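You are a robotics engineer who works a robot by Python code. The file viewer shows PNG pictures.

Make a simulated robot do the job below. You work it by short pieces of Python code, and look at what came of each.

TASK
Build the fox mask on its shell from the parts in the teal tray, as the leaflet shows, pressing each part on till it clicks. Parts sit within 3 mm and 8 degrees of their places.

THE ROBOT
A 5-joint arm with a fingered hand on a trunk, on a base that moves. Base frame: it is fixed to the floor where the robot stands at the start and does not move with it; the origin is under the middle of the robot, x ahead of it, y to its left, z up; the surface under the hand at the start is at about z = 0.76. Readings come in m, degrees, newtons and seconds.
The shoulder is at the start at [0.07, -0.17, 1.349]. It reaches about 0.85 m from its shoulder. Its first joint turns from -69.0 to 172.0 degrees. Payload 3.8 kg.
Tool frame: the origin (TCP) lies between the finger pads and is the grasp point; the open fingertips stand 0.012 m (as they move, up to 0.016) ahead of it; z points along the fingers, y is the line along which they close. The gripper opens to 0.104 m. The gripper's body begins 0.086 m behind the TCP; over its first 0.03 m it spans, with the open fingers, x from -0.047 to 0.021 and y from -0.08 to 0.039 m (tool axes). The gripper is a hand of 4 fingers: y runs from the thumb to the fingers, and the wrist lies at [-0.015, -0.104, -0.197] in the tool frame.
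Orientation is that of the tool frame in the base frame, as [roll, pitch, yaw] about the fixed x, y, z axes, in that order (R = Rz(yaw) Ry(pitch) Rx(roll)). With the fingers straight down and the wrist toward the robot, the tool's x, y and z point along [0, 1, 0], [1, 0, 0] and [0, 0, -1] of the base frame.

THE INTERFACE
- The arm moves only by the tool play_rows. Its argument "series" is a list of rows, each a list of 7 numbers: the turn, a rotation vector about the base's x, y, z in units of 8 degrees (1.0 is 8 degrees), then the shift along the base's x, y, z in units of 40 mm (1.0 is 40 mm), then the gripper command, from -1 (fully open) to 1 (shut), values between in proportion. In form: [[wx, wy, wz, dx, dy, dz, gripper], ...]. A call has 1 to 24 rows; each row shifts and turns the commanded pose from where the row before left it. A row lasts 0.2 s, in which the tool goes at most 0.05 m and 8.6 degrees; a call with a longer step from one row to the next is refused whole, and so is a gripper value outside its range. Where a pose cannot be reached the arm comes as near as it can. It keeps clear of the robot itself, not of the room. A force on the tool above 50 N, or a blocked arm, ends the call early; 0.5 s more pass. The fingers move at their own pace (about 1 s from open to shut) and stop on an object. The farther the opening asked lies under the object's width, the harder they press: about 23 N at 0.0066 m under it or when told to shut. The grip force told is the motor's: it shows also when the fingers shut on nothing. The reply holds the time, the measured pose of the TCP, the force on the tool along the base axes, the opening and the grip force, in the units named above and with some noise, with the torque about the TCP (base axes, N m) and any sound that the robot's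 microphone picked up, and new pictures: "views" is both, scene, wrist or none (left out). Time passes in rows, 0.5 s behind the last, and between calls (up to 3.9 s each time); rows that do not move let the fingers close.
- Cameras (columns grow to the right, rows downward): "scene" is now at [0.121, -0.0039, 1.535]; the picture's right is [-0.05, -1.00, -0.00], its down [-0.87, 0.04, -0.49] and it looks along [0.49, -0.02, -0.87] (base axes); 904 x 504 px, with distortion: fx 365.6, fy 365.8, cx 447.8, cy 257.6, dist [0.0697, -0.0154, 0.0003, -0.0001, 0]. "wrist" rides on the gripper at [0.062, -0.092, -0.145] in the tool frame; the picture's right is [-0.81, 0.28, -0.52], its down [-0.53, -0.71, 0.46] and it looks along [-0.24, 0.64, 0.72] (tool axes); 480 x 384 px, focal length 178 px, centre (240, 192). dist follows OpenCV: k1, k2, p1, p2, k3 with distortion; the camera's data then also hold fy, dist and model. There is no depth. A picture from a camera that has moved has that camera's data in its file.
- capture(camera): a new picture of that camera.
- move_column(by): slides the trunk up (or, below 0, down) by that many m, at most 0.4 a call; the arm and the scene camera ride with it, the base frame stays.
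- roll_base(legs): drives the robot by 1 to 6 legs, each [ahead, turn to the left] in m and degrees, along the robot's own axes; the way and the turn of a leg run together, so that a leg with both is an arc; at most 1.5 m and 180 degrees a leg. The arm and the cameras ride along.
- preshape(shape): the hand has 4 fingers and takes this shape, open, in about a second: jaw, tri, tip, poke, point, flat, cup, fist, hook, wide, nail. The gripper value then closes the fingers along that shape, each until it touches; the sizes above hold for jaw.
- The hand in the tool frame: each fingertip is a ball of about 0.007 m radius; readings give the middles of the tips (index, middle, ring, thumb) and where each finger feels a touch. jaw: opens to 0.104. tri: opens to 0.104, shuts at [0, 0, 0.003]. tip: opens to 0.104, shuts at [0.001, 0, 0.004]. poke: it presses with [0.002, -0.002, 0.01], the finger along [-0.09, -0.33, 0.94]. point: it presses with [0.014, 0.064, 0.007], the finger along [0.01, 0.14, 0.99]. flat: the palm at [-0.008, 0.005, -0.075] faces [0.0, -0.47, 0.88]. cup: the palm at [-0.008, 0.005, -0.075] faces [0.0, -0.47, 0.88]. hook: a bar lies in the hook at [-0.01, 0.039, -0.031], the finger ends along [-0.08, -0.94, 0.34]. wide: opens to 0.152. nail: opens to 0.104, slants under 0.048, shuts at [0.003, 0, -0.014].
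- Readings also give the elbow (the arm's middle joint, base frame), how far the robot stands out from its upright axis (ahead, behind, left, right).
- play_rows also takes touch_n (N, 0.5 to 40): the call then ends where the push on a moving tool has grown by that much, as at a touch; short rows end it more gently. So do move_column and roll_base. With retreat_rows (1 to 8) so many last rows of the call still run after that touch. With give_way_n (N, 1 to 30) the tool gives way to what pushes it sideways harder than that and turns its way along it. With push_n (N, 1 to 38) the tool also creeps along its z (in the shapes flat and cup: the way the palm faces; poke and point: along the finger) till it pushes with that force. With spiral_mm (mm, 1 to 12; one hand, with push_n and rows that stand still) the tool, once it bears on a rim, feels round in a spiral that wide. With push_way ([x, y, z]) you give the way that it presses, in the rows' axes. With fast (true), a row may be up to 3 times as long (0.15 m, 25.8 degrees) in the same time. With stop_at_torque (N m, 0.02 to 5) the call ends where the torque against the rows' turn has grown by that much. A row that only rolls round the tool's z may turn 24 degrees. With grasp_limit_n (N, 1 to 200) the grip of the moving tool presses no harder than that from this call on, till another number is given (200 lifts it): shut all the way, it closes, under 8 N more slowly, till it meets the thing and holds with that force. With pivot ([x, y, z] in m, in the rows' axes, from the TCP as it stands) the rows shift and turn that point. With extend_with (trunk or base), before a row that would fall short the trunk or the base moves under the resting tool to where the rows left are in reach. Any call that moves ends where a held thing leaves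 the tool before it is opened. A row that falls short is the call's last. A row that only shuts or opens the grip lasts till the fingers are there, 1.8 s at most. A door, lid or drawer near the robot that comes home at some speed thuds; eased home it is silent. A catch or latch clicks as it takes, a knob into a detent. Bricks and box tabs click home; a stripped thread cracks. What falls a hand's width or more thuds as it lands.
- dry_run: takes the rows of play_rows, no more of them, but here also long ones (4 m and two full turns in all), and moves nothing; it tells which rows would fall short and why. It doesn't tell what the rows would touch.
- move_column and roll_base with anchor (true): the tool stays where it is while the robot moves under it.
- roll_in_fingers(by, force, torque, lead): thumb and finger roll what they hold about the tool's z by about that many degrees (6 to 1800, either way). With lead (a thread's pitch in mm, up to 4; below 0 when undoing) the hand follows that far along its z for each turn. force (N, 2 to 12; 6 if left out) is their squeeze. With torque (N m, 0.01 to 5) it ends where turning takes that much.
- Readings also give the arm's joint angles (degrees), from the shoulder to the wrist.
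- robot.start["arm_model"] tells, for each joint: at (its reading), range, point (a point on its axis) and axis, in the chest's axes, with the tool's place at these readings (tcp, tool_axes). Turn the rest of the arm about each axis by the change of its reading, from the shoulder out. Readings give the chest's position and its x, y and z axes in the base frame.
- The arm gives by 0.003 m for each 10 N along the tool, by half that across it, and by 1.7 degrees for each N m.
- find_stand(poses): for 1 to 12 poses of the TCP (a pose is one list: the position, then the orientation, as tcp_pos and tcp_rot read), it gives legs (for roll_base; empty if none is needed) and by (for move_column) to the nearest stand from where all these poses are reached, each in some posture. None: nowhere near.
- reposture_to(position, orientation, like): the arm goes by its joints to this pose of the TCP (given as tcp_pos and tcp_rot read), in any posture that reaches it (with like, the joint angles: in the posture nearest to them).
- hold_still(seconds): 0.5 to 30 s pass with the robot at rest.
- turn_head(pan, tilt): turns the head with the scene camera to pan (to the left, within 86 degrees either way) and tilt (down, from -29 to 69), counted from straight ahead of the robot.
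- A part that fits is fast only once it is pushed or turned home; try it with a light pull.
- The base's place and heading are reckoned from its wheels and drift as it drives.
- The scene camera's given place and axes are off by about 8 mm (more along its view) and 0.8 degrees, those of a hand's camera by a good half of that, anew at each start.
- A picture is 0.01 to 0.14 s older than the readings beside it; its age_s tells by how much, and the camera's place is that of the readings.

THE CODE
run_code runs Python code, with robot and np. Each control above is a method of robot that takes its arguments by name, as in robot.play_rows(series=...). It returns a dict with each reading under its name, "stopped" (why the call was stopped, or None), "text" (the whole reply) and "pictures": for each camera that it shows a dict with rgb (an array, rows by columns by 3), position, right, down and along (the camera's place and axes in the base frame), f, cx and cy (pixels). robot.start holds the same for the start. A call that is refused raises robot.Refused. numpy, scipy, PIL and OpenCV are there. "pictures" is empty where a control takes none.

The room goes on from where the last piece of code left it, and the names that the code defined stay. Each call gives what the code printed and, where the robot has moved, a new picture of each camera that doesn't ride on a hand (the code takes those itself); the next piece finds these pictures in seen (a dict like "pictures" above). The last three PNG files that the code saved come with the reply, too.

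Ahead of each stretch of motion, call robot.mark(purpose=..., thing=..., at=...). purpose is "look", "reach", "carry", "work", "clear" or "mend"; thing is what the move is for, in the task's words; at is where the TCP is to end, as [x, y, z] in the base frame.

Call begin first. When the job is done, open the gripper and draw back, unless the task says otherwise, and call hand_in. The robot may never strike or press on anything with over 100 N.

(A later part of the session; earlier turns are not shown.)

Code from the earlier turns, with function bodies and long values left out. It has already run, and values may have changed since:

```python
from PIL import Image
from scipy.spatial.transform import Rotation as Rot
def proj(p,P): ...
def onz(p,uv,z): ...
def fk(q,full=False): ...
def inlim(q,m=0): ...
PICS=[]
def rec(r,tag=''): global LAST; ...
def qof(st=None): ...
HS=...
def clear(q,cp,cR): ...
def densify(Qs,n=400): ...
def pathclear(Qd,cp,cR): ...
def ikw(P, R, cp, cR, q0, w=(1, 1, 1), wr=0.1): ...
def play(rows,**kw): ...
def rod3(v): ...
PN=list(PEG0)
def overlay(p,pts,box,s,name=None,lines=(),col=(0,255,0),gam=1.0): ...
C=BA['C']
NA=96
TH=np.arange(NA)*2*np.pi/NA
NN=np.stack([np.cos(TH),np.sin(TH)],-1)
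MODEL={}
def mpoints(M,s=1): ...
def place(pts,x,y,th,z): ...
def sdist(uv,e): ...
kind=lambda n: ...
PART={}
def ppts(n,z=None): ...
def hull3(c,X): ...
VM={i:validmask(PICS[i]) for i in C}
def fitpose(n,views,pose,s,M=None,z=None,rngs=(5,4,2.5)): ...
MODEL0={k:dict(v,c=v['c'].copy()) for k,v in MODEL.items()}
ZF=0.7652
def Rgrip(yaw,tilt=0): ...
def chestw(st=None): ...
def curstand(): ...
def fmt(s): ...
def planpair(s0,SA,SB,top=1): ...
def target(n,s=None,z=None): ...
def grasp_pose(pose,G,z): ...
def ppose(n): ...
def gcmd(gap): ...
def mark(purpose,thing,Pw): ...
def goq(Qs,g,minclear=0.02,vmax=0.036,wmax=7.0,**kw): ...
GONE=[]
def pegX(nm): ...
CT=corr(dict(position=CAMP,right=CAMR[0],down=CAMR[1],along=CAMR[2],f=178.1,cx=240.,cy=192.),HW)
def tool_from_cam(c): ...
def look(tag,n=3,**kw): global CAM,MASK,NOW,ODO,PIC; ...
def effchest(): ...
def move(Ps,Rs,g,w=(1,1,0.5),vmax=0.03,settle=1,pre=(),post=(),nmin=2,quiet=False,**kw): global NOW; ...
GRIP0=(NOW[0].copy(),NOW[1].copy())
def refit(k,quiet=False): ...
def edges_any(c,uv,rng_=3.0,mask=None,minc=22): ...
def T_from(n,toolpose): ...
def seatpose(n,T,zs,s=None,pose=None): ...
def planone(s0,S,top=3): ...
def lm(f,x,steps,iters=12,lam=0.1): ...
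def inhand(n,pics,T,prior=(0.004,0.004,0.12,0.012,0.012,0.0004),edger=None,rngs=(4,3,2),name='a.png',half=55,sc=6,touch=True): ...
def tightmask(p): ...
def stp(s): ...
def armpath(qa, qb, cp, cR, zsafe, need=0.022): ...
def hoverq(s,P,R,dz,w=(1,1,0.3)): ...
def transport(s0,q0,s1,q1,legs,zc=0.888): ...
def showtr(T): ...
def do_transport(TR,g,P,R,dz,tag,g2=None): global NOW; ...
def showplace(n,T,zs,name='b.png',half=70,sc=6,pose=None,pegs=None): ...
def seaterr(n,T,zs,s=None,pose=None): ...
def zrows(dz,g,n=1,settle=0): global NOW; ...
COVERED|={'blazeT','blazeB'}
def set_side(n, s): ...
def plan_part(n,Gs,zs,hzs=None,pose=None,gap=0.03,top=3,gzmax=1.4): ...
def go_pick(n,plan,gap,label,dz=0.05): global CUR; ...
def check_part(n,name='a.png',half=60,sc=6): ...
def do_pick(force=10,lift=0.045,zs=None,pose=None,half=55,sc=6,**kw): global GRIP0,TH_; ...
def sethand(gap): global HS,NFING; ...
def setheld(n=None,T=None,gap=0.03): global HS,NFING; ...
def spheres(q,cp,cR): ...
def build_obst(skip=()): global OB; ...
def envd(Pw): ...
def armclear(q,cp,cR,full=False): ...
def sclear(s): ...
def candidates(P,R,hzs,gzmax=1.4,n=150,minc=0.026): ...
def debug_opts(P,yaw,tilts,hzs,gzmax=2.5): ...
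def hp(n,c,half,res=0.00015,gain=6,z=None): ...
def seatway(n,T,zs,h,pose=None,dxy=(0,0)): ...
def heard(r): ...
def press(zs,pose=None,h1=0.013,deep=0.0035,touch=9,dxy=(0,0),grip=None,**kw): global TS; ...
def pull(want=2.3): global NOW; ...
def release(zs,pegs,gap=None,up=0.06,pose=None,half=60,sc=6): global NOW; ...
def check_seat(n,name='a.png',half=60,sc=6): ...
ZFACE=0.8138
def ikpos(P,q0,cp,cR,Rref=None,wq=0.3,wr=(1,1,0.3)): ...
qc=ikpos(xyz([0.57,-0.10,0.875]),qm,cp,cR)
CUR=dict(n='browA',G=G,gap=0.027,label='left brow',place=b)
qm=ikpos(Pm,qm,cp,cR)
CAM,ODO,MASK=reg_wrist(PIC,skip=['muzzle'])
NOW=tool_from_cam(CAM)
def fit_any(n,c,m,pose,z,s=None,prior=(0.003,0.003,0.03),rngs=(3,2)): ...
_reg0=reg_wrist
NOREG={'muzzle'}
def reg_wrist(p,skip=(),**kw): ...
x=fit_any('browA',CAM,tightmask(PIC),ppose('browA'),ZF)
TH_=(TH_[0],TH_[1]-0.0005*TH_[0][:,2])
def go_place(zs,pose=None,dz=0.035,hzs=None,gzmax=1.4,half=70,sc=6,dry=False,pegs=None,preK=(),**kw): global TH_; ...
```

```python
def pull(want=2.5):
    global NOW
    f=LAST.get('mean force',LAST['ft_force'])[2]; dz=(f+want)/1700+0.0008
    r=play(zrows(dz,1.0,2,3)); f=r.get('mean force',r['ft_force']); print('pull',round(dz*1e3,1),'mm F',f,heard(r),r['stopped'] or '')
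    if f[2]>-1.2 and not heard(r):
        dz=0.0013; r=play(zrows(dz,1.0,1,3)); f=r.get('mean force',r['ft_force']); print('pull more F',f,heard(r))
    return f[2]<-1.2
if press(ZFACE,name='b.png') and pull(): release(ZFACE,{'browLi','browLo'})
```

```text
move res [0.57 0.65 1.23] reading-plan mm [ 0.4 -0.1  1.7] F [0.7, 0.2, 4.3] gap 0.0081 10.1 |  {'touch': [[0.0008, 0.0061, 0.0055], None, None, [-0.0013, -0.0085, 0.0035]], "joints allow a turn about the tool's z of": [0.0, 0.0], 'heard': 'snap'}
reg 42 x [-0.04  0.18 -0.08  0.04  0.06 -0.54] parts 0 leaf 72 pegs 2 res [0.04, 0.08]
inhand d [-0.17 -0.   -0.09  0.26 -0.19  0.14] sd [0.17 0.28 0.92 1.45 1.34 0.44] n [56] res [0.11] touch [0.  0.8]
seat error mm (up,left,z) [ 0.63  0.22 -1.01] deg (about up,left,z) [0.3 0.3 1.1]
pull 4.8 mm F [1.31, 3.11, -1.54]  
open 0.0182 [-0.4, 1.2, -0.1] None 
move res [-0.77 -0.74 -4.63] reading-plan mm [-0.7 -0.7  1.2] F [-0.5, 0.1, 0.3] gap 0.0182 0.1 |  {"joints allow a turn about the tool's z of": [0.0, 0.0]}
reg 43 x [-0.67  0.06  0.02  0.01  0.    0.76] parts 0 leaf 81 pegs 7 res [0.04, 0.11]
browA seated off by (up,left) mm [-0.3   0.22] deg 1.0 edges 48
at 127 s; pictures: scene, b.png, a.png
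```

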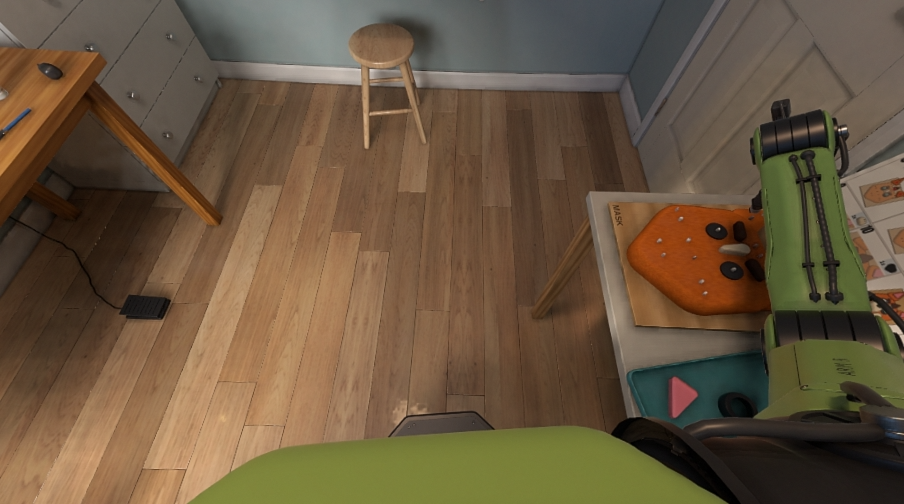

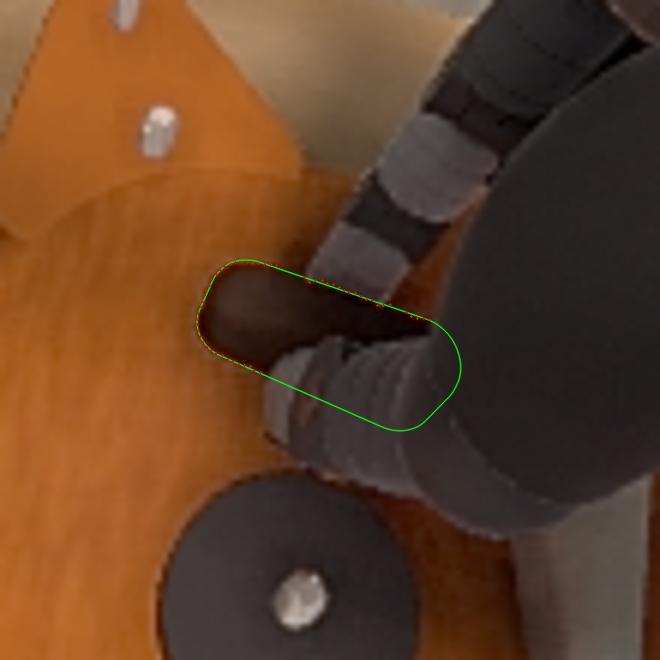

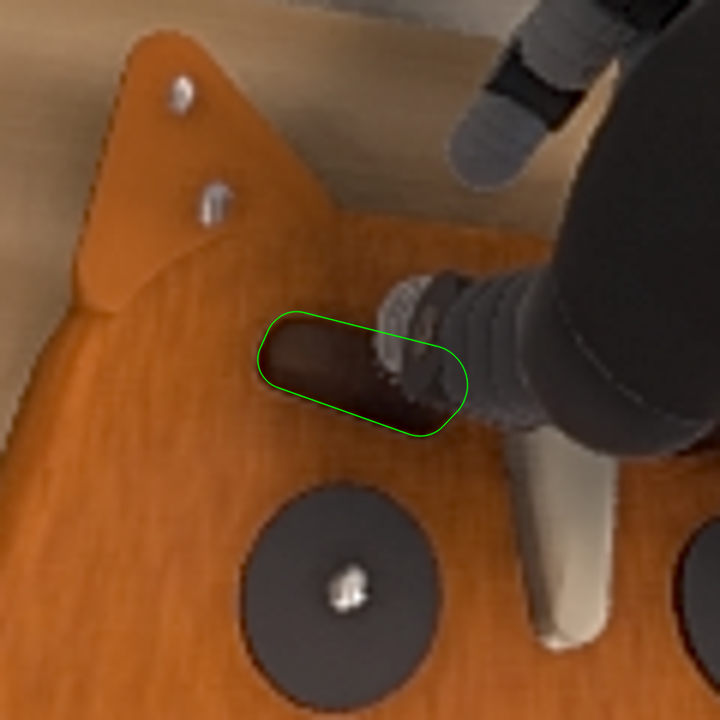

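```python
def px5(a): return np.array([[320+(x+.5)/5-.5,170+(y+.5)/5-.5] for x,y in a])
RIM=[onz(C[0],px5(a),0.779)[:,:2] for a in ([(300,48),(1100,88)],[(1170,150),(1230,720)],[(1150,782),(120,720)],[(48,660),(176,90)])]
TC=np.mean([a.mean(0) for a in RIM],0); RIMN=[]
for a in RIM:
    d=a[1]-a[0]; n_=np.array([d[1],-d[0]])/np.linalg.norm(d); n_*=np.sign(n_@(a[0]-TC)); RIMN.append(np.r_[n_,n_@a[0]])
RIMN=np.array(RIMN); print(RIMN,'brow A to right rim',RIMN[1,2]-RIMN[1,:2]@[PART['browA']['x'],PART['browA']['y']],'blaze to front',RIMN[2,2]-RIMN[2,:2]@[PART['blaze']['x'],PART['blaze']['y']])
EXTRAPEGS={}
def finger_clear(P,R,gap,n,skip_pegs=()):
    global HS,NFING
    keep=HS,NFING; sethand(gap); S=HS[:-3,:3]@R.T+P; r=HS[:-3,3]; HS,NFING=keep; build_obst(skip=[n]+list(CUR_SUPPORT))
    d2=np.maximum(((S[:,:2]@NN[::4].T)[:,None]-OB[None,:,:-1]).max(-1),0); dz=S[:,2:3]-OB[None,:,-1]; d=np.hypot(d2,np.maximum(dz,0)).min(1)
    rim=np.abs((S[:,:2]@RIMN[:,:2].T-RIMN[:,2]).max(1)); d=np.minimum(d,np.hypot(np.maximum(rim-0.003,0),np.maximum(S[:,2]-0.78,0)))
    for X in [pegX(k) for k in PN if k not in COVERED and k not in skip_pegs]+[v for k,v in EXTRAPEGS.items() if k not in COVERED and k not in skip_pegs]:
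        d=np.minimum(d,np.hypot(np.maximum(np.linalg.norm(S[:,:2]-X[:2],axis=1)-0.003,0),np.maximum(S[:,2]-X[2]-0.004,0)))
    build_obst(); return (d-r).min()
CUR_SUPPORT=[]; WROT=(1,1,0.5)
def relpath(Ps,Rs,w=None,step=0.012):
    w=w or WROT; cp,cR=effchest(); q=qof(); P0,R0=NOW; Qs=[q]
    for P1,R1 in zip(Ps,Rs):
        n=max(1,int(np.ceil(np.linalg.norm(P1-P0)/step))); rv=Rot.from_matrix(R1@R0.T).as_rotvec()
        for t in np.linspace(0,1,n+1)[1:]:
            q,e,d=ikw(P0+(P1-P0)*t,rod3(rv*t)@R0,cp,cR,q,w=w); Qs.append(q); assert d<0.0005,('ik',d)
        P0,R0=P1,R1
    return Qs,e,cp,cR
move.__defaults__=(None,)+move.__defaults__[1:]
def plan_round(n,side,zs,dz,gap,gap2,hzs,tilt=0,xy=None,need=0.003,skip_pegs=(),gzmax=1.2,top=2):
    s0=curstand(); SA=[];SB=[]; sethand(gap); p=PART[n]; p['s']=side; x,y,th=target(n,side)
    if xy is not None: x,y=xy
    ya=[];yb=[]
    for yaw in range(-40,171,10):
        R=Rgrip(yaw,tilt); P=np.array([p['x'],p['y'],ZF+dz]); fa=finger_clear(P,R,gap,n); sethand(gap)
        if fa>need: S=candidates(P,R,hzs,gzmax,n=25); SA+=[dict(s,yaw=yaw,fc=fa) for s in S]; ya+=[yaw]*bool(S)
        P=np.array([x,y,zs+dz]); fb=finger_clear(P,R,gap2,n,skip_pegs); sethand(gap)
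        if fb>need: S=candidates(P,R,hzs,gzmax,n=25); SB+=[dict(s,yaw=yaw,fc=fb) for s in S]; yb+=[(yaw,round(float(fb)*1e3))]*bool(S)
    print('pick yaws',ya,'place yaws',yb); out=[]
    for c,a,b,l1,l2 in planpair(s0,SA,SB,top):
        G=dict(a=0,b=0,phi=a['yaw']-90-np.degrees(p['th']),dz=dz,tilt=tilt); out.append((c,G,a,b,l1,l2))
        print(round(c,2),'\n   pick  yaw',a['yaw'],round(a['fc'],3),fmt(a),np.round(l1,2).tolist(),'\n   place yaw',b['yaw'],round(b['fc'],3),fmt(b),np.round(l2,2).tolist())
    return out
def round_pose(n,yaw,xy=None):
    x,y,th=target(n); Rp=Rgrip(yaw,CUR['G'].get('tilt',0))@TH_[0]
    return (*(xy if xy is not None else (x,y)),np.arctan2(Rp[1,0],Rp[0,0]))
ZEYE=0.8163; refit('eye')
PLN=plan_round('eyeB',1,ZEYE,0.0135,0.048,0.044,[curstand()['hz'],1.35],skip_pegs=['eyeL'])
```

```text
[[ 0.9948 -0.1018  0.7594]
 [-0.1003 -0.995   0.2355]
 [-0.9946  0.1034 -0.3837]
 [ 0.0967  0.9953  0.2751]] brow A to right rim 0.02600672010422317 blaze to front 0.036364878658105615
eye h 13.8 rt 5.0 rz 2.8 err 0.26 [[-2.2, 43.7]] [18.] [0.96 0.  ]
pick yaws [-40, -30, -20, -10, 0, 10, 20, 130, 140, 150, 160] place yaws [(-40, 6), (20, 3), (110, 6), (120, 11)]
0.5 
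   pick  yaw 130 0.004 u 0.010 v 0.014 h 61 hz 1.26 gz 0.23 gxy 1.26 q [-41.  44. 127. -56.  59.] [[-0.07, -16.83]] 
   place yaw 120 0.011 u 0.010 v 0.024 h 61 hz 1.26 gz 0.28 gxy 1.11 q [ 46.  18.  42. -55.  22.] [[0.01, 0.0]]
0.51 
   pick  yaw 130 0.004 u 0.010 v 0.085 h 52 hz 1.26 gz 0.13 gxy 1.37 q [-46.  43. 130. -50.  52.] [[0.0, -25.83]] 
   place yaw 120 0.011 u 0.010 v 0.076 h 55 hz 1.26 gz 0.21 gxy 1.13 q [ 38.  15.  58. -62.  19.] [[-0.01, 3.0]]
at 127 s; pictures: none, as the robot has not moved
```

```python
WROT=(1,1,0.1)
go_pick('eyeB',PLN[0],0.047,'left eye')
```

```text
carry q [-46.  58. 136. -61.  74.] sweep 0.037 knots 6 0 len [78.  0.] legs [[-0.07, -16.83]] | u 0.010 v 0.014 h 61 hz 1.26 gz 0.23 gxy 1.26 q [-41.  44. 127. -56.  59.]
err mm [-0.8 -0.4 -1.3] deg [0.11 0.07 0.16] dq [-0.1 -0.1 -0.1  0.3 -0.2] rows 17 
scene reg n 127 e 0.06 shift mm 0.2 1.8 deg 0.11 | stand u 0.010 v 0.015 h 60.7
residual at the target [ 0.03 -0.07 -0.07]
reg 45 x [-0.74 -0.45  0.06 -0.09  0.05  1.16] parts 4 leaf 46 pegs 6 res [0.24, 0.03, 0.11]
pose in this picture vs model mm,deg [-0.11 -0.34  3.63] err 0.22 65
at 133 s; pictures: scene, a.png
```

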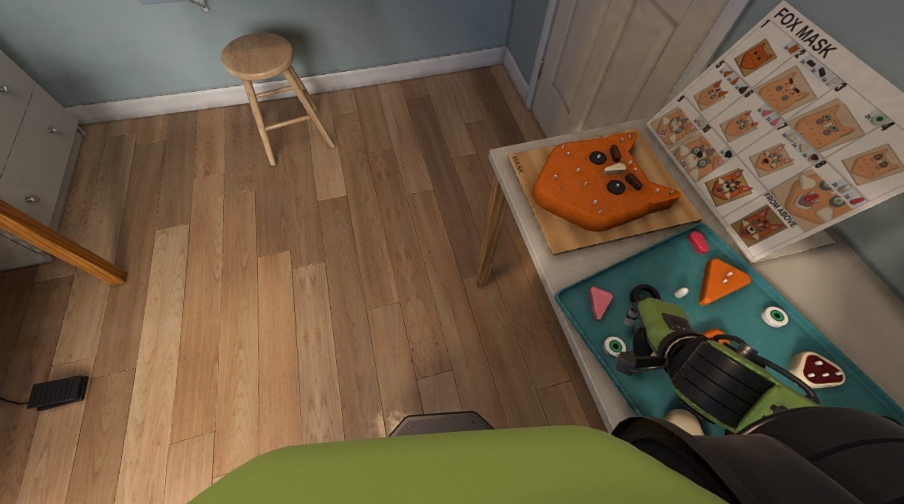

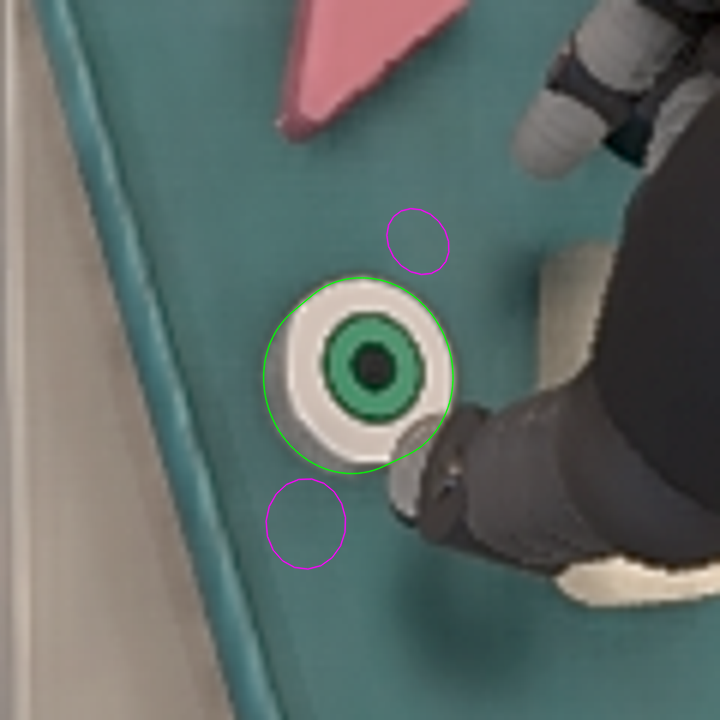

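```python
def do_pick(force=10,lift=0.045,zs=None,pose=None,half=55,sc=6,**kw):
    global TH_,GRIP0
    n=CUR['n']; G=CUR['G']; g=gcmd(CUR['gap']); P,R=grasp_pose(ppose(n),G,ZF)
    r=move([P+[0,0,min(0.028+max(0,MODEL[kind(n)]['h']-0.022),NOW[0][2]-P[2]-0.005)],P],[R,R],g,vmax=0.008,settle=0,touch_n=4)
    assert not r['stopped'],'touched something'
    z1=r['tcp_pos'][2]
    r=play([[0]*6+[1.0]]*2,grasp_limit_n=force); print('grip',r['finger_gap'],r['gripper_force'],r['ft_force'],r.get('touch'),r['stopped'] or '')
    look(n+'_grip',skip=[n]); p1=PIC; p1['moved']=(n,); zs_=np.array([NOW[0][2],r['tcp_pos'][2],P[2]]); print('tool above floor mm',((zs_-ZF)*1e3).round(1))
    GRIP0=(np.r_[NOW[0][:2],zs_@[0.45,0.35,0.2]],NOW[1])
    GONE.append(n); mark('carry',CUR['label'],grasp_pose(pose or target(n),G,zs or ZFACE)[0])
    r=move([NOW[0]+[0,0,lift]],[NOW[1]],1.0,vmax=0.016,settle=0,w=(1,1,0.3)); look(n+'_lift',5)
    TH_=inhand(n,[p1,PIC],T_from(n,GRIP0),half=half,sc=sc,**kw); print('part in tool mm',(TH_[1]*1e3).round(1))
def go_place(zs,pose=None,dz=0.035,hzs=None,gzmax=1.4,half=70,sc=6,dry=False,pegs=None,preK=(),staytol=1.3,**kw):
    global TH_
    n=CUR['n']; build_obst(); setheld(n,TH_,LAST['finger_gap']); P,R=seatpose(n,TH_,zs,pose=pose); s0=curstand(); TR=None
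    q,e,d=ikw(P,R,*stp(s0),CUR['place']['q'],w=WROT)
    if d<1e-4 and np.linalg.norm(e[:2])<staytol and abs(e[2])<(6 if WROT[2]<0.2 else 1.5) and inlim(q,6) and q[2]>0.35 and armclear(q,*stp(s0))>0.025:
        SP=dict(s0,q=q); q1,e,d=hoverq(SP,P,R,dz); TR=transport(s0,preK[-1] if len(preK) else qof(),SP,q1,[])
    if TR is None:
      SB=candidates(P,R,hzs or sorted({round(s0['hz'],3),round(CUR['place']['hz'],3)}),gzmax)
      for c_,SP,legs in planone(s0,SB,5):
        q1,e,d=hoverq(SP,P,R,dz); TR=transport(s0,preK[-1] if len(preK) else qof(),SP,q1,legs)
        if TR: break
    TR['A']=list(preK)+list(TR['A']); showtr(TR)
    if len(preK): assert TR['hzc']-s0['hz']<0.004; cl=pathclear(densify([qof()]+TR['A'],40),*chestw()); print(cl); assert min(cl.values())>0.012
    if dry: return TR
    mark('carry',CUR['label'],P); do_transport(TR,1.0,P,R,dz,n+'_place')
    look(n+'_over',5,parts=False); TH_=inhand(n,[PIC],TH_,prior=(0.002,0.002,0.04,0.012,0.012,0.0004),**kw); showplace(n,TH_,zs,pose=pose,half=half,sc=sc,pegs=pegs); seaterr(n,TH_,zs,pose=pose)
refit('eye'); CUR['G']['dz']=0.013; CUR['G']['phi']=PLN[0][2]['yaw']-90-np.degrees(PART['eyeB']['th'])
do_pick(10,zs=ZEYE,name='c.png'); POSE=round_pose('eyeB',120); go_place(ZEYE,pose=POSE)
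```

```text
eye h 14.0 rt 5.8 rz 3.1 err 0.26 [[-2.2, 43.7]] [18.] [0.96 0.  ]
move res [ 0.   -0.   -0.04] reading-plan mm [-1.3 -1.5  0.4] F [0.4, 0.2, -0.4] gap 0.0456 0.1 |  {"joints allow a turn about the tool's z of": [0.0, 0.0]}
grip 0.0312 10.0 [0.0, 0.3, 0.5] [[0.0014, 0.018, 0.0048], None, None, [0.0005, -0.0188, 0.0036]] 
reg 46 x [ 0.17 -0.15 -0.01 -0.02  0.05  0.94] parts 2 leaf 69 pegs 5 res [0.34, 0.04, 0.12]
tool above floor mm [13.9 13.6 13. ]
move res [ 0.29 -0.3  -0.15] reading-plan mm [  1.9  -1.1 -17.3] F [-0.5, -0.1, 0.4] gap 0.0089 0.0 | stopped in row 5: the held thing left the tool; the commanded pose is now the measured one {"joints allow a turn about the tool's z of": [0.0, 0.0], 'stopped in row 5': 'the held thing left the tool; the commanded pose is now the measured one'}
reg 47 x [ 0.91 -0.47  0.05  0.06 -0.13  0.49] parts 3 leaf 56 pegs 6 res [0.37, 0.04, 0.16]
inhand d [ 0.5  -1.66  0.01 -0.19 -0.1  -0.18] sd [0.21 0.26 6.46 0.64 0.65 0.35] n [77, 55] res [0.13, 1.84] touch [0.8 0.2]
part in tool mm [-0.4 -0.8 13.8]
carry q [ 48.  18.  46. -60.  21.] sweep 1 knots 6 0 len [106.   0.] legs [] | u 0.010 v 0.015 h 61 hz 1.26 gz 0.00 gxy 0.00 q [ 49.  18.  37. -52.  20.]
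err mm [-0.6  0.2 -1.4] deg [0.05 0.24 0.11] dq [ 0.2 -0.1 -0.5  0.2  0. ] rows 16 
residual at the target [0.17 0.17 0.65]
reg 48 x [-2.37  0.21 -0.07 -0.04  0.03  0.39] parts 0 leaf 14 pegs 8 res [0.08, 0.1]
inhand d [ 1.36 -2.86 -0.04 -0.13  0.01 -0.12] sd [0.34 0.31 2.28 0.66 0.68 0.38] n [41] res [0.49] touch None
seat error mm (up,left,z) [-4.07 -2.44 35.05] deg (about up,left,z) [-0.2  0.3 -0.3]
at 142 s; pictures: scene, c.png, a.png, b.png
```

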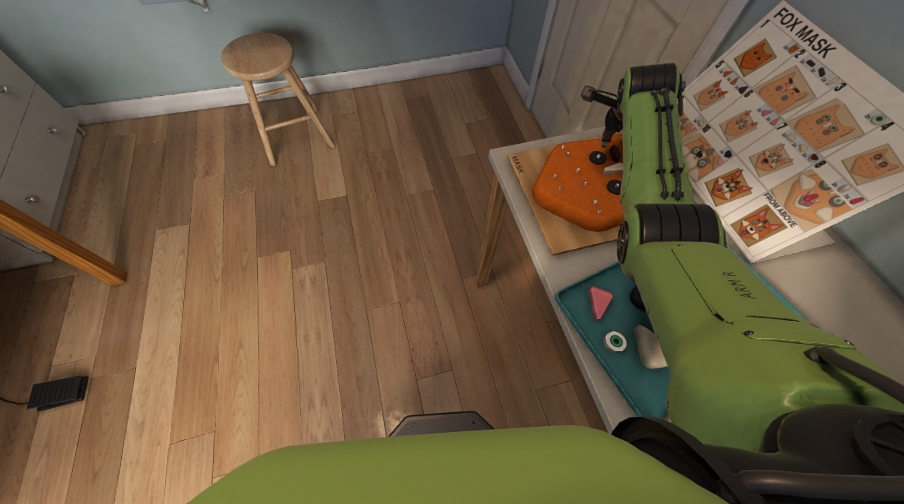

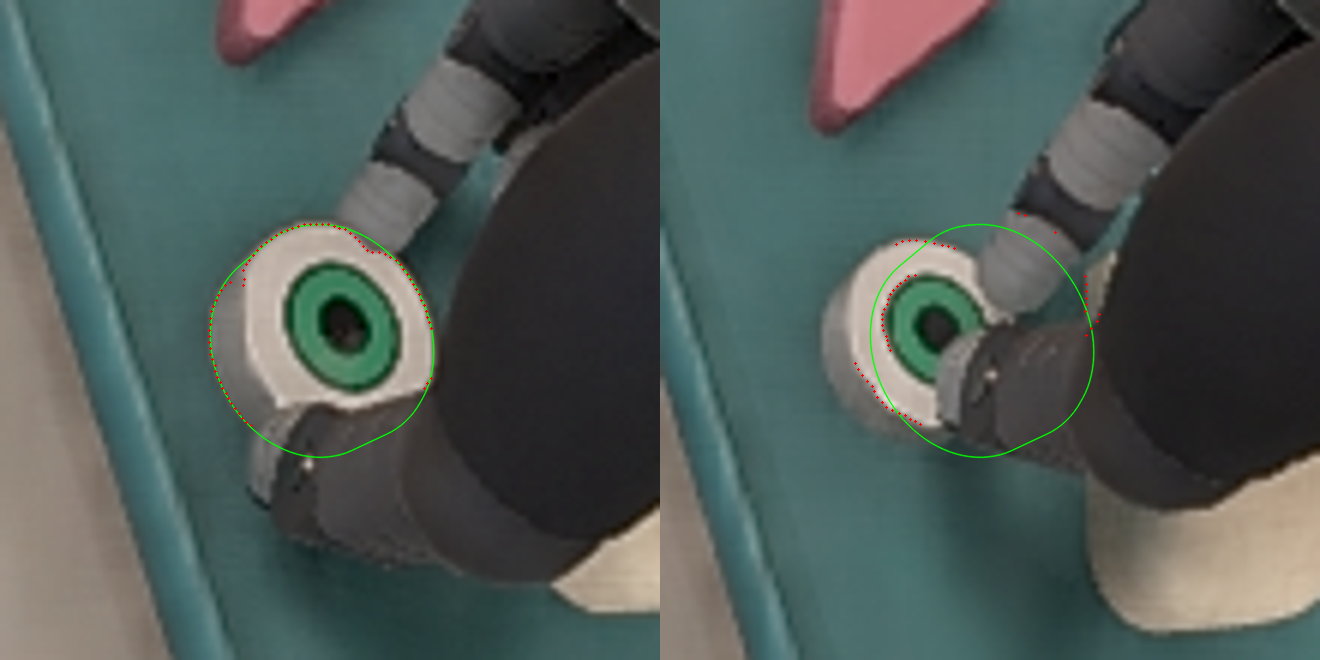

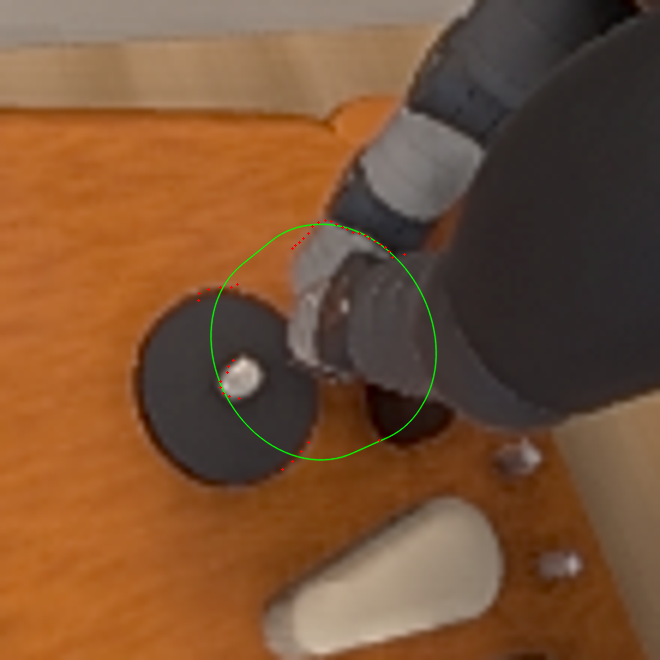

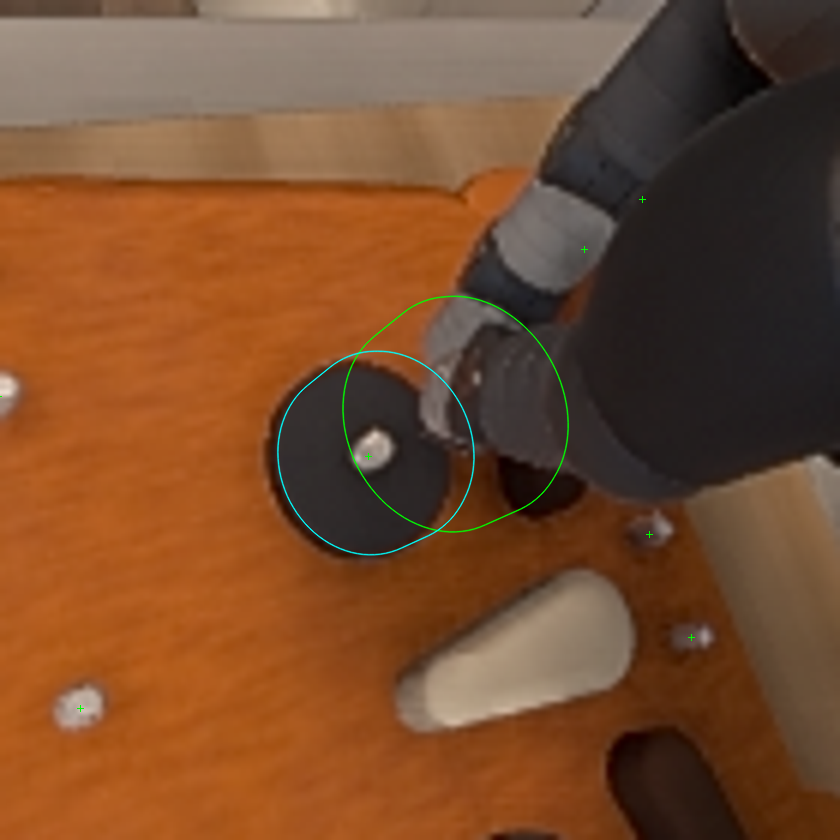

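```python
GONE.remove('eyeB')
for i in range(len(PICS)):
    if 'eyeB' in PICS[i].get('gone',()): PICS[i]['moved']=('eyeB',)
# wall height: fit the edge of the white top face in the hover picture
c45=C[45]; x,y,th=ppose('eyeB'); ims=[]
circ=lambda r,z:np.c_[x+r*np.cos(TH),y+r*np.sin(TH),np.full(NA,ZF+z)]
u=proj(c45,[x,y,ZF+0.005]).astype(int); i1=overlay(c45,[],(u[0]-25,u[1]-25,u[0]+25,u[1]+25),13,lines=[circ(0.018,0),circ(0.0172,0.010),circ(0.0105,0.012)])
x,y,th=ppose('eyeA'); u=proj(C[17],[x,y,ZF+0.005]).astype(int); i2=overlay(C[17],[],(u[0]-16,u[1]-16,u[0]+16,u[1]+16),650/32,lines=[circ(0.018,0),circ(0.0172,0.010),circ(0.0105,0.012)])
Image.fromarray(np.hstack([i1,i2])).save('a.png')
c47,_,m47=reg_wrist(PICS[47]); p=PART['eyeB']; OLD_eyeB=dict(p)
X=onz(c47,[[ (PICS[47]['rgb'].shape[1]*0+0),0]],ZF)
u0=proj(CT,(mpoints(MODEL['eye'])@T_from('eyeB',GRIP0)[0].T+T_from('eyeB',GRIP0)[1])).mean(0)
D=c47['rgb'].astype(float); gmask=((D[...,1]-D[...,0])>45)&((D[...,1]-D[...,2])>18); gmask[:200]=0; gmask[250:]=0; gmask[:,:200]=0; gmask[:,260:]=0
yy,xx=np.nonzero(gmask); X=onz(c47,[[(xx.min()+xx.min()+18)/2,(yy.min()+yy.max())/2]],ZF+0.012)[0]
xn=fit_any('eyeB',c47,m47,(X[0],X[1],p['th']),ZF,rngs=(4,3,2)); print('moved mm',(xn[:2]-[p['x'],p['y']])*1e3); p.update(x=xn[0],y=xn[1])
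overlay(c47,[],(190,180,290,270),6,'b.png',lines=[hull3(c47,ppts('eyeB'))]);
```

```text
reg 47 x [ 0.91 -0.47  0.05  0.06 -0.13  0.49] parts 3 leaf 56 pegs 6 res [0.37, 0.04, 0.16]
eyeB off mm,deg [ 3.12  1.77 -0.03] sd [0.11 0.17 1.71] 46
moved mm [13.704  6.2  ]
at 142 s; pictures: a.png, b.png
```

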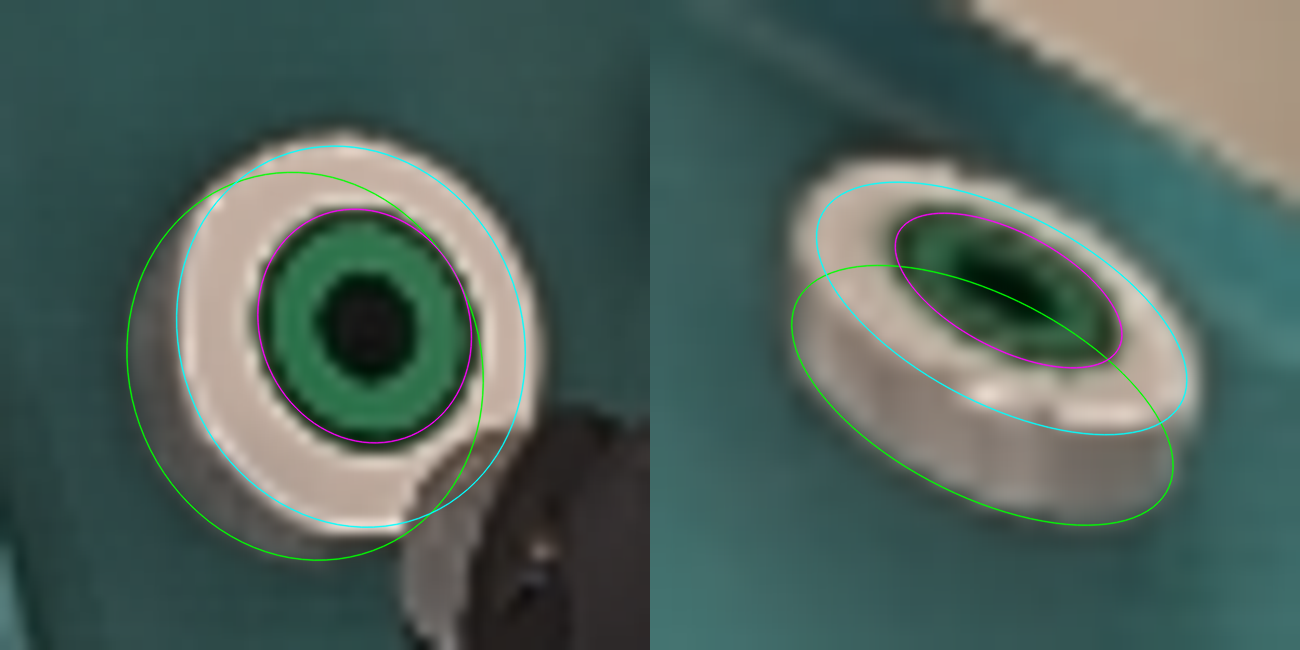

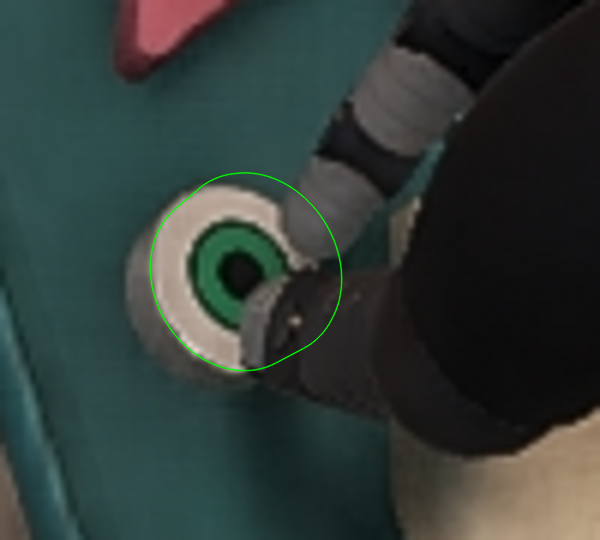

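```python
MODEL['eye'].update(h=0.0128,rt=0.0025,rz=0.0023); MODEL0['eye'].update(h=0.0128,rt=0.0022,rz=0.0022)
p=PART['eyeB']; p.update(x=OLD_eyeB['x']+0.007,y=OLD_eyeB['y']+0.005); C[47]=c47; VM[47]=m47
x,e,E=fitpose('eyeB',[47],ppose('eyeB'),1,rngs=(6,4,2.5)); p.update(x=x[0],y=x[1]); print((x[:2]-[OLD_eyeB['x'],OLD_eyeB['y']])*1e3,e)
for q_ in PICS: q_['moved']=tuple(q_.get('moved',()))+('eyeB',)
build_obst(); G=CUR['G']; G['dz']=0.012; P,R=grasp_pose(ppose('eyeB'),G,ZF); print(finger_clear(P,R,0.047,'eyeB')); sethand(0.047)
s=dict(curstand()); s['q'],e0,d=ikw(P,R,*chestw(),PLN[0][2]['q'],w=WROT); print(e0); q1,e,d=hoverq(s,P,R,0.045)
K,ex,L=armpath(qof(),q1,*chestw(),0.875); print(ex); mark('mend','left eye',P)
r=goq(K,gcmd(0.047),minclear=0.008)
look('eyeB_hover2',5,skip=['eyeB']); C[PIC['id']]=CAM; VM[PIC['id']]=MASK
x,e,E=fitpose('eyeB',[PIC['id']],ppose('eyeB'),1,rngs=(5,3,2)); print((x[:2]-ppose('eyeB')[:2])*1e3,e); p.update(x=x[0],y=x[1]); check_part('eyeB')
```

```text
[7.7011 5.0264] 0.20895892603412725
0.007218917467665023
[ 0.0504 -0.1303 -3.4388]
0.004529518180883187
err mm [-0.1  1.2  0.3] deg [-0.14 -0.24 -0.02] dq [ 0.5 -0.4  0.  -0.5 -0.5] rows 16 
reg 49 x [ 2.16  0.84  0.   -0.02  0.04  0.59] parts 4 leaf 48 pegs 7 res [0.25, 0.04, 0.15]
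[0.0278 0.5315] 0.24749393199987574
pose in this picture vs model mm,deg [0.01 0.05 7.01] err 0.28 67
at 146 s; pictures: scene, a.png
```

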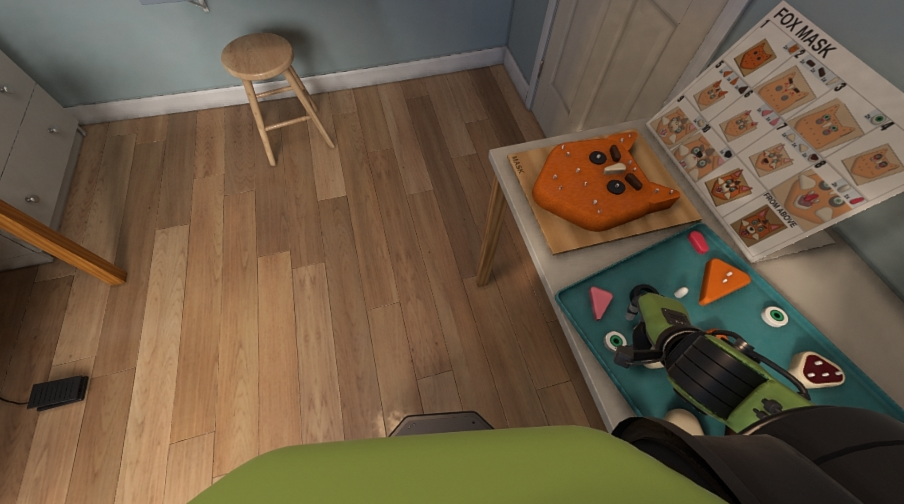

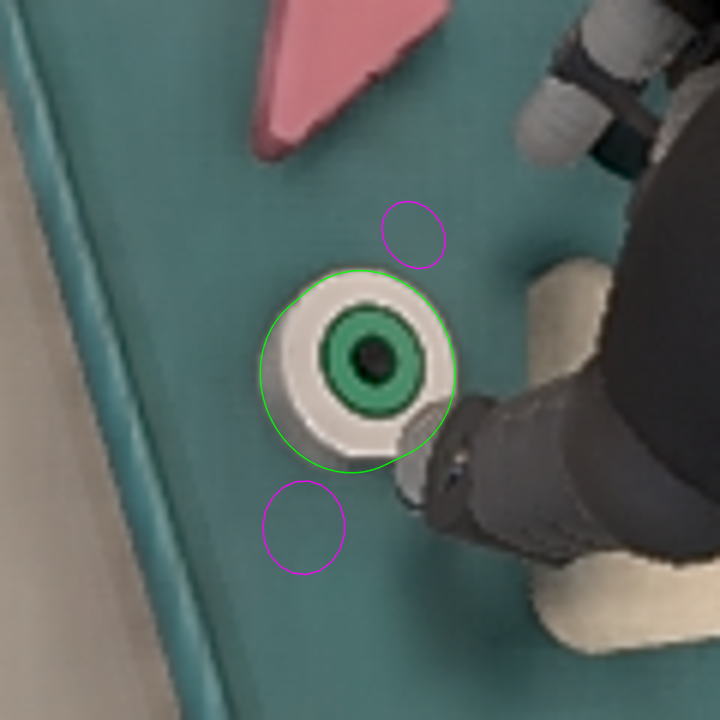

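```python
def grasp_pose(pose,G,z):
    x,y,th=pose; P=place(np.array([[G['a'],G['b'],0]]),x,y,th,z+G['dz'])[0]; R=Rgrip(np.degrees(th)+G['phi']+90,G.get('tilt',0))
    d=R@np.array([0.0008,0,0.004]); return P-d*[1,1,0],R
def do_pick(force=10,lift=0.045,zs=None,pose=None,half=55,sc=6,floor=False,vlift=0.016,**kw):
    global TH_,GRIP0
    n=CUR['n']; G=CUR['G']; g=gcmd(CUR['gap']); P,R=grasp_pose(ppose(n),G,ZF)
    r=move([P+[0,0,min(0.028+max(0,MODEL[kind(n)]['h']-0.022),NOW[0][2]-P[2]-0.005)],P-[0,0,0.003*floor]],[R,R],g,vmax=0.004 if floor else 0.008,settle=0,touch_n=1.5 if floor else 4)
    assert not r['stopped'] or (floor and r['tcp_pos'][2]<P[2]+0.002),'touched something'
    r=play([[0]*6+[1.0]]*2,grasp_limit_n=force); print('grip',r['finger_gap'],r['gripper_force'],r['ft_force'],r.get('touch'),r['stopped'] or '')
    look(n+'_grip',skip=[n]); p1=PIC; p1['moved']=(n,); zs_=np.array([NOW[0][2],r['tcp_pos'][2],P[2]]); print('tool above floor mm',((zs_-ZF)*1e3).round(1))
    GRIP0=(np.r_[NOW[0][:2],zs_@[0.45,0.35,0.2]],NOW[1]); gap0=r['finger_gap']
    GONE.append(n); mark('carry',CUR['label'],grasp_pose(pose or target(n),G,zs or ZFACE)[0])
    r=move([NOW[0]+[0,0,lift]],[NOW[1]],1.0,vmax=vlift,settle=0,w=(1,1,0.3)); look(n+'_lift',5)
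    TH_=inhand(n,[p1,PIC],T_from(n,GRIP0),half=half,sc=sc,**kw); print('part in tool mm',(TH_[1]*1e3).round(1))
    assert not r['stopped'] and r['finger_gap']>gap0-0.005,'lost the part'
G['phi']=127-90-np.degrees(PART['eyeB']['th'])
do_pick(6,lift=0.015,zs=ZEYE,floor=True,vlift=0.004)
```

```text
move res [ 0.   -0.01 -0.14] reading-plan mm [0.5 0.9 2.9] F [0.3, 0.9, 1.0] gap 0.0457 0.0 | stopped in row 15: the force on the tool changed by as much as was asked; the commanded pose now lies on the row's line, as far along as the tool got {'touch': [[0.003, 0.0343, 0.0132], None, None, None], "joints allow a turn about the tool's z of": [0.0, 0.0], 'stopped in row 15': "the force on the tool changed by as much as was asked; the commanded pose now lies on the row's line, as far along as the tool got"}
grip 0.0321 5.6 [-0.1, 0.7, 0.5] [[0.0, 0.0183, 0.0049], None, None, [0.0011, -0.0191, 0.0036]] 
reg 50 x [ 0.32 -0.07  0.   -0.04  0.15  0.99] parts 2 leaf 80 pegs 6 res [0.26, 0.03, 0.15]
tool above floor mm [12.6 11.3 12. ]
move res [ 0.11 -0.27 -0.69] reading-plan mm [ 0.   1.7 -2.5] F [-0.4, -0.2, -0.1] gap 0.0319 6.3 |  {'touch': [[-0.0005, 0.0175, 0.0041], None, None, [0.0016, -0.0184, 0.0036]], "joints allow a turn about the tool's z of": [0.0, 0.0]}
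reg 51 x [-0.03  0.06  0.04 -0.1   0.03  1.46] parts 2 leaf 80 pegs 6 res [0.2, 0.03, 0.1]
inhand d [ 0.23 -2.16 -0.16 -0.02 -0.4  -0.16] sd [0.17 0.24 6.14 0.61 0.64 0.34] n [74, 74] res [0.15, 0.16] touch [ 1.2 -0.4]
part in tool mm [-0.2 -1.2 12.2]
at 152 s; pictures: scene, a.png
```

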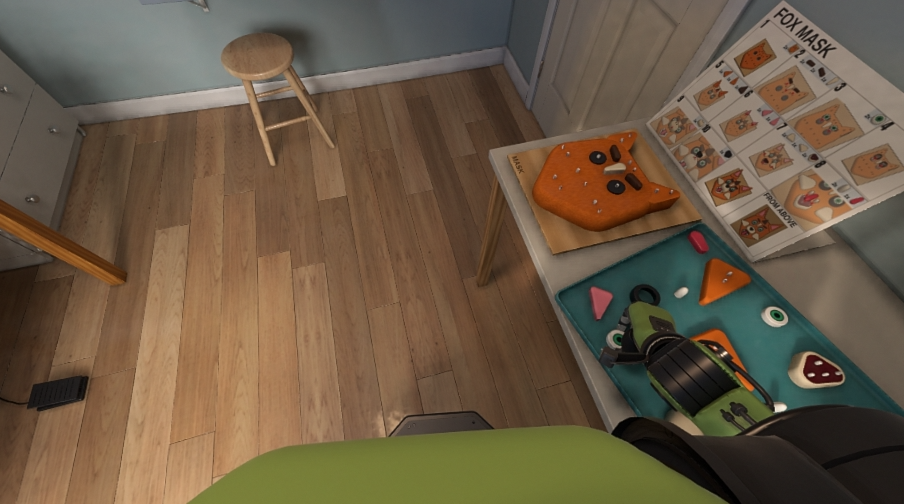

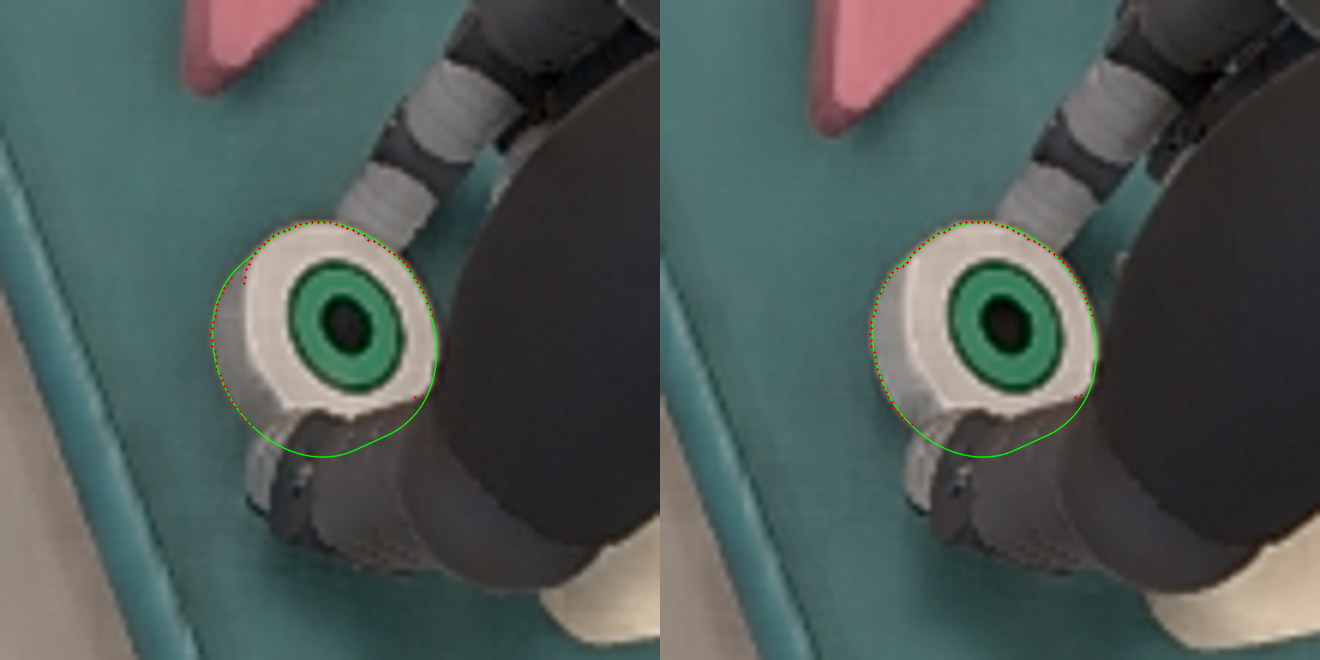

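```python
def upknot(dz): cp,cR=chestw(); q=qof(); return ikpos(cR@fk(q)[0]+cp+[0,0,dz],q,cp,cR,wq=0.05)
def go_place(zs,pose=None,dz=0.035,hzs=None,gzmax=1.4,half=70,sc=6,dry=False,pegs=None,preK=(),staytol=1.3,**kw):
    global TH_
    n=CUR['n']; build_obst(); setheld(n,TH_,LAST['finger_gap']); P,R=seatpose(n,TH_,zs,pose=pose); s0=curstand(); TR=None; gap0=LAST['finger_gap']
    q,e,d=ikw(P,R,*stp(s0),CUR['place']['q'],w=WROT)
    if d<1e-4 and np.linalg.norm(e[:2])<staytol and abs(e[2])<(6 if WROT[2]<0.2 else 1.5) and inlim(q,6) and q[2]>0.35 and armclear(q,*stp(s0))>0.025:
        SP=dict(s0,q=q); q1,e,d=hoverq(SP,P,R,dz); TR=transport(s0,preK[-1] if len(preK) else qof(),SP,q1,[])
    if TR is None:
      SB=candidates(P,R,hzs or sorted({round(s0['hz'],3),round(CUR['place']['hz'],3)}),gzmax)
      for c_,SP,legs in planone(s0,SB,5):
        q1,e,d=hoverq(SP,P,R,dz); TR=transport(s0,preK[-1] if len(preK) else qof(),SP,q1,legs)
        if TR: break
    TR['A']=list(preK)+list(TR['A']); showtr(TR)
    if len(preK):
        assert TR['hzc']-s0['hz']<0.004; Qd=densify([qof()]+TR['A'],40); cl=pathclear(Qd,*chestw()); print(cl); assert min(cl.values())>min(0.012,min(clear(qof(),*chestw()).values())-0.002)
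    if dry: return TR
    mark('carry',CUR['label'],P); do_transport(TR,1.0,P,R,dz,n+'_place')
    look(n+'_over',5,parts=False); TH_=inhand(n,[PIC],TH_,prior=(0.002,0.002,0.04,0.012,0.012,0.0004),**kw); showplace(n,TH_,zs,pose=pose,half=half,sc=sc,pegs=pegs); seaterr(n,TH_,zs,pose=pose)
    assert LAST['finger_gap']>gap0-0.005,'lost the part'
POSE=round_pose('eyeB',120); go_place(ZEYE,pose=POSE,preK=[upknot(0.03)])
```

```text
carry q [ 48.  18.  45. -60.  21.] sweep 1 knots 7 0 len [103.   0.] legs [] | u 0.010 v 0.017 h 61 hz 1.26 gz 0.00 gxy 0.00 q [ 49.  18.  36. -51.  20.]
{'table': -0.002, 'shell': 0.028, 'parts': 0.022, 'shelf': 0.152, 'leaf': 0.168, 'wall': 0.344}
err mm [0.3 0.1 0. ] deg [-0.1  -0.28  0.35] dq [-0.3  0.   0.5 -0.1 -0.3] rows 17 
residual at the target [0.14 0.14 0.52]
reg 52 x [-0.17 -0.14  0.01 -0.06  0.02  0.74] parts 0 leaf 16 pegs 8 res [0.07, 0.09]
inhand d [ 0.05 -0.08 -0.23  0.09 -0.31 -0.28] sd [0.15 0.24 2.26 0.62 0.64 0.34] n [75] res [0.14] touch [ 1.8 -0.9]
seat error mm (up,left,z) [-1.34 -2.11 36.59] deg (about up,left,z) [-0.3 -0.5 -0.3]
at 156 s; pictures: scene, a.png, b.png
```

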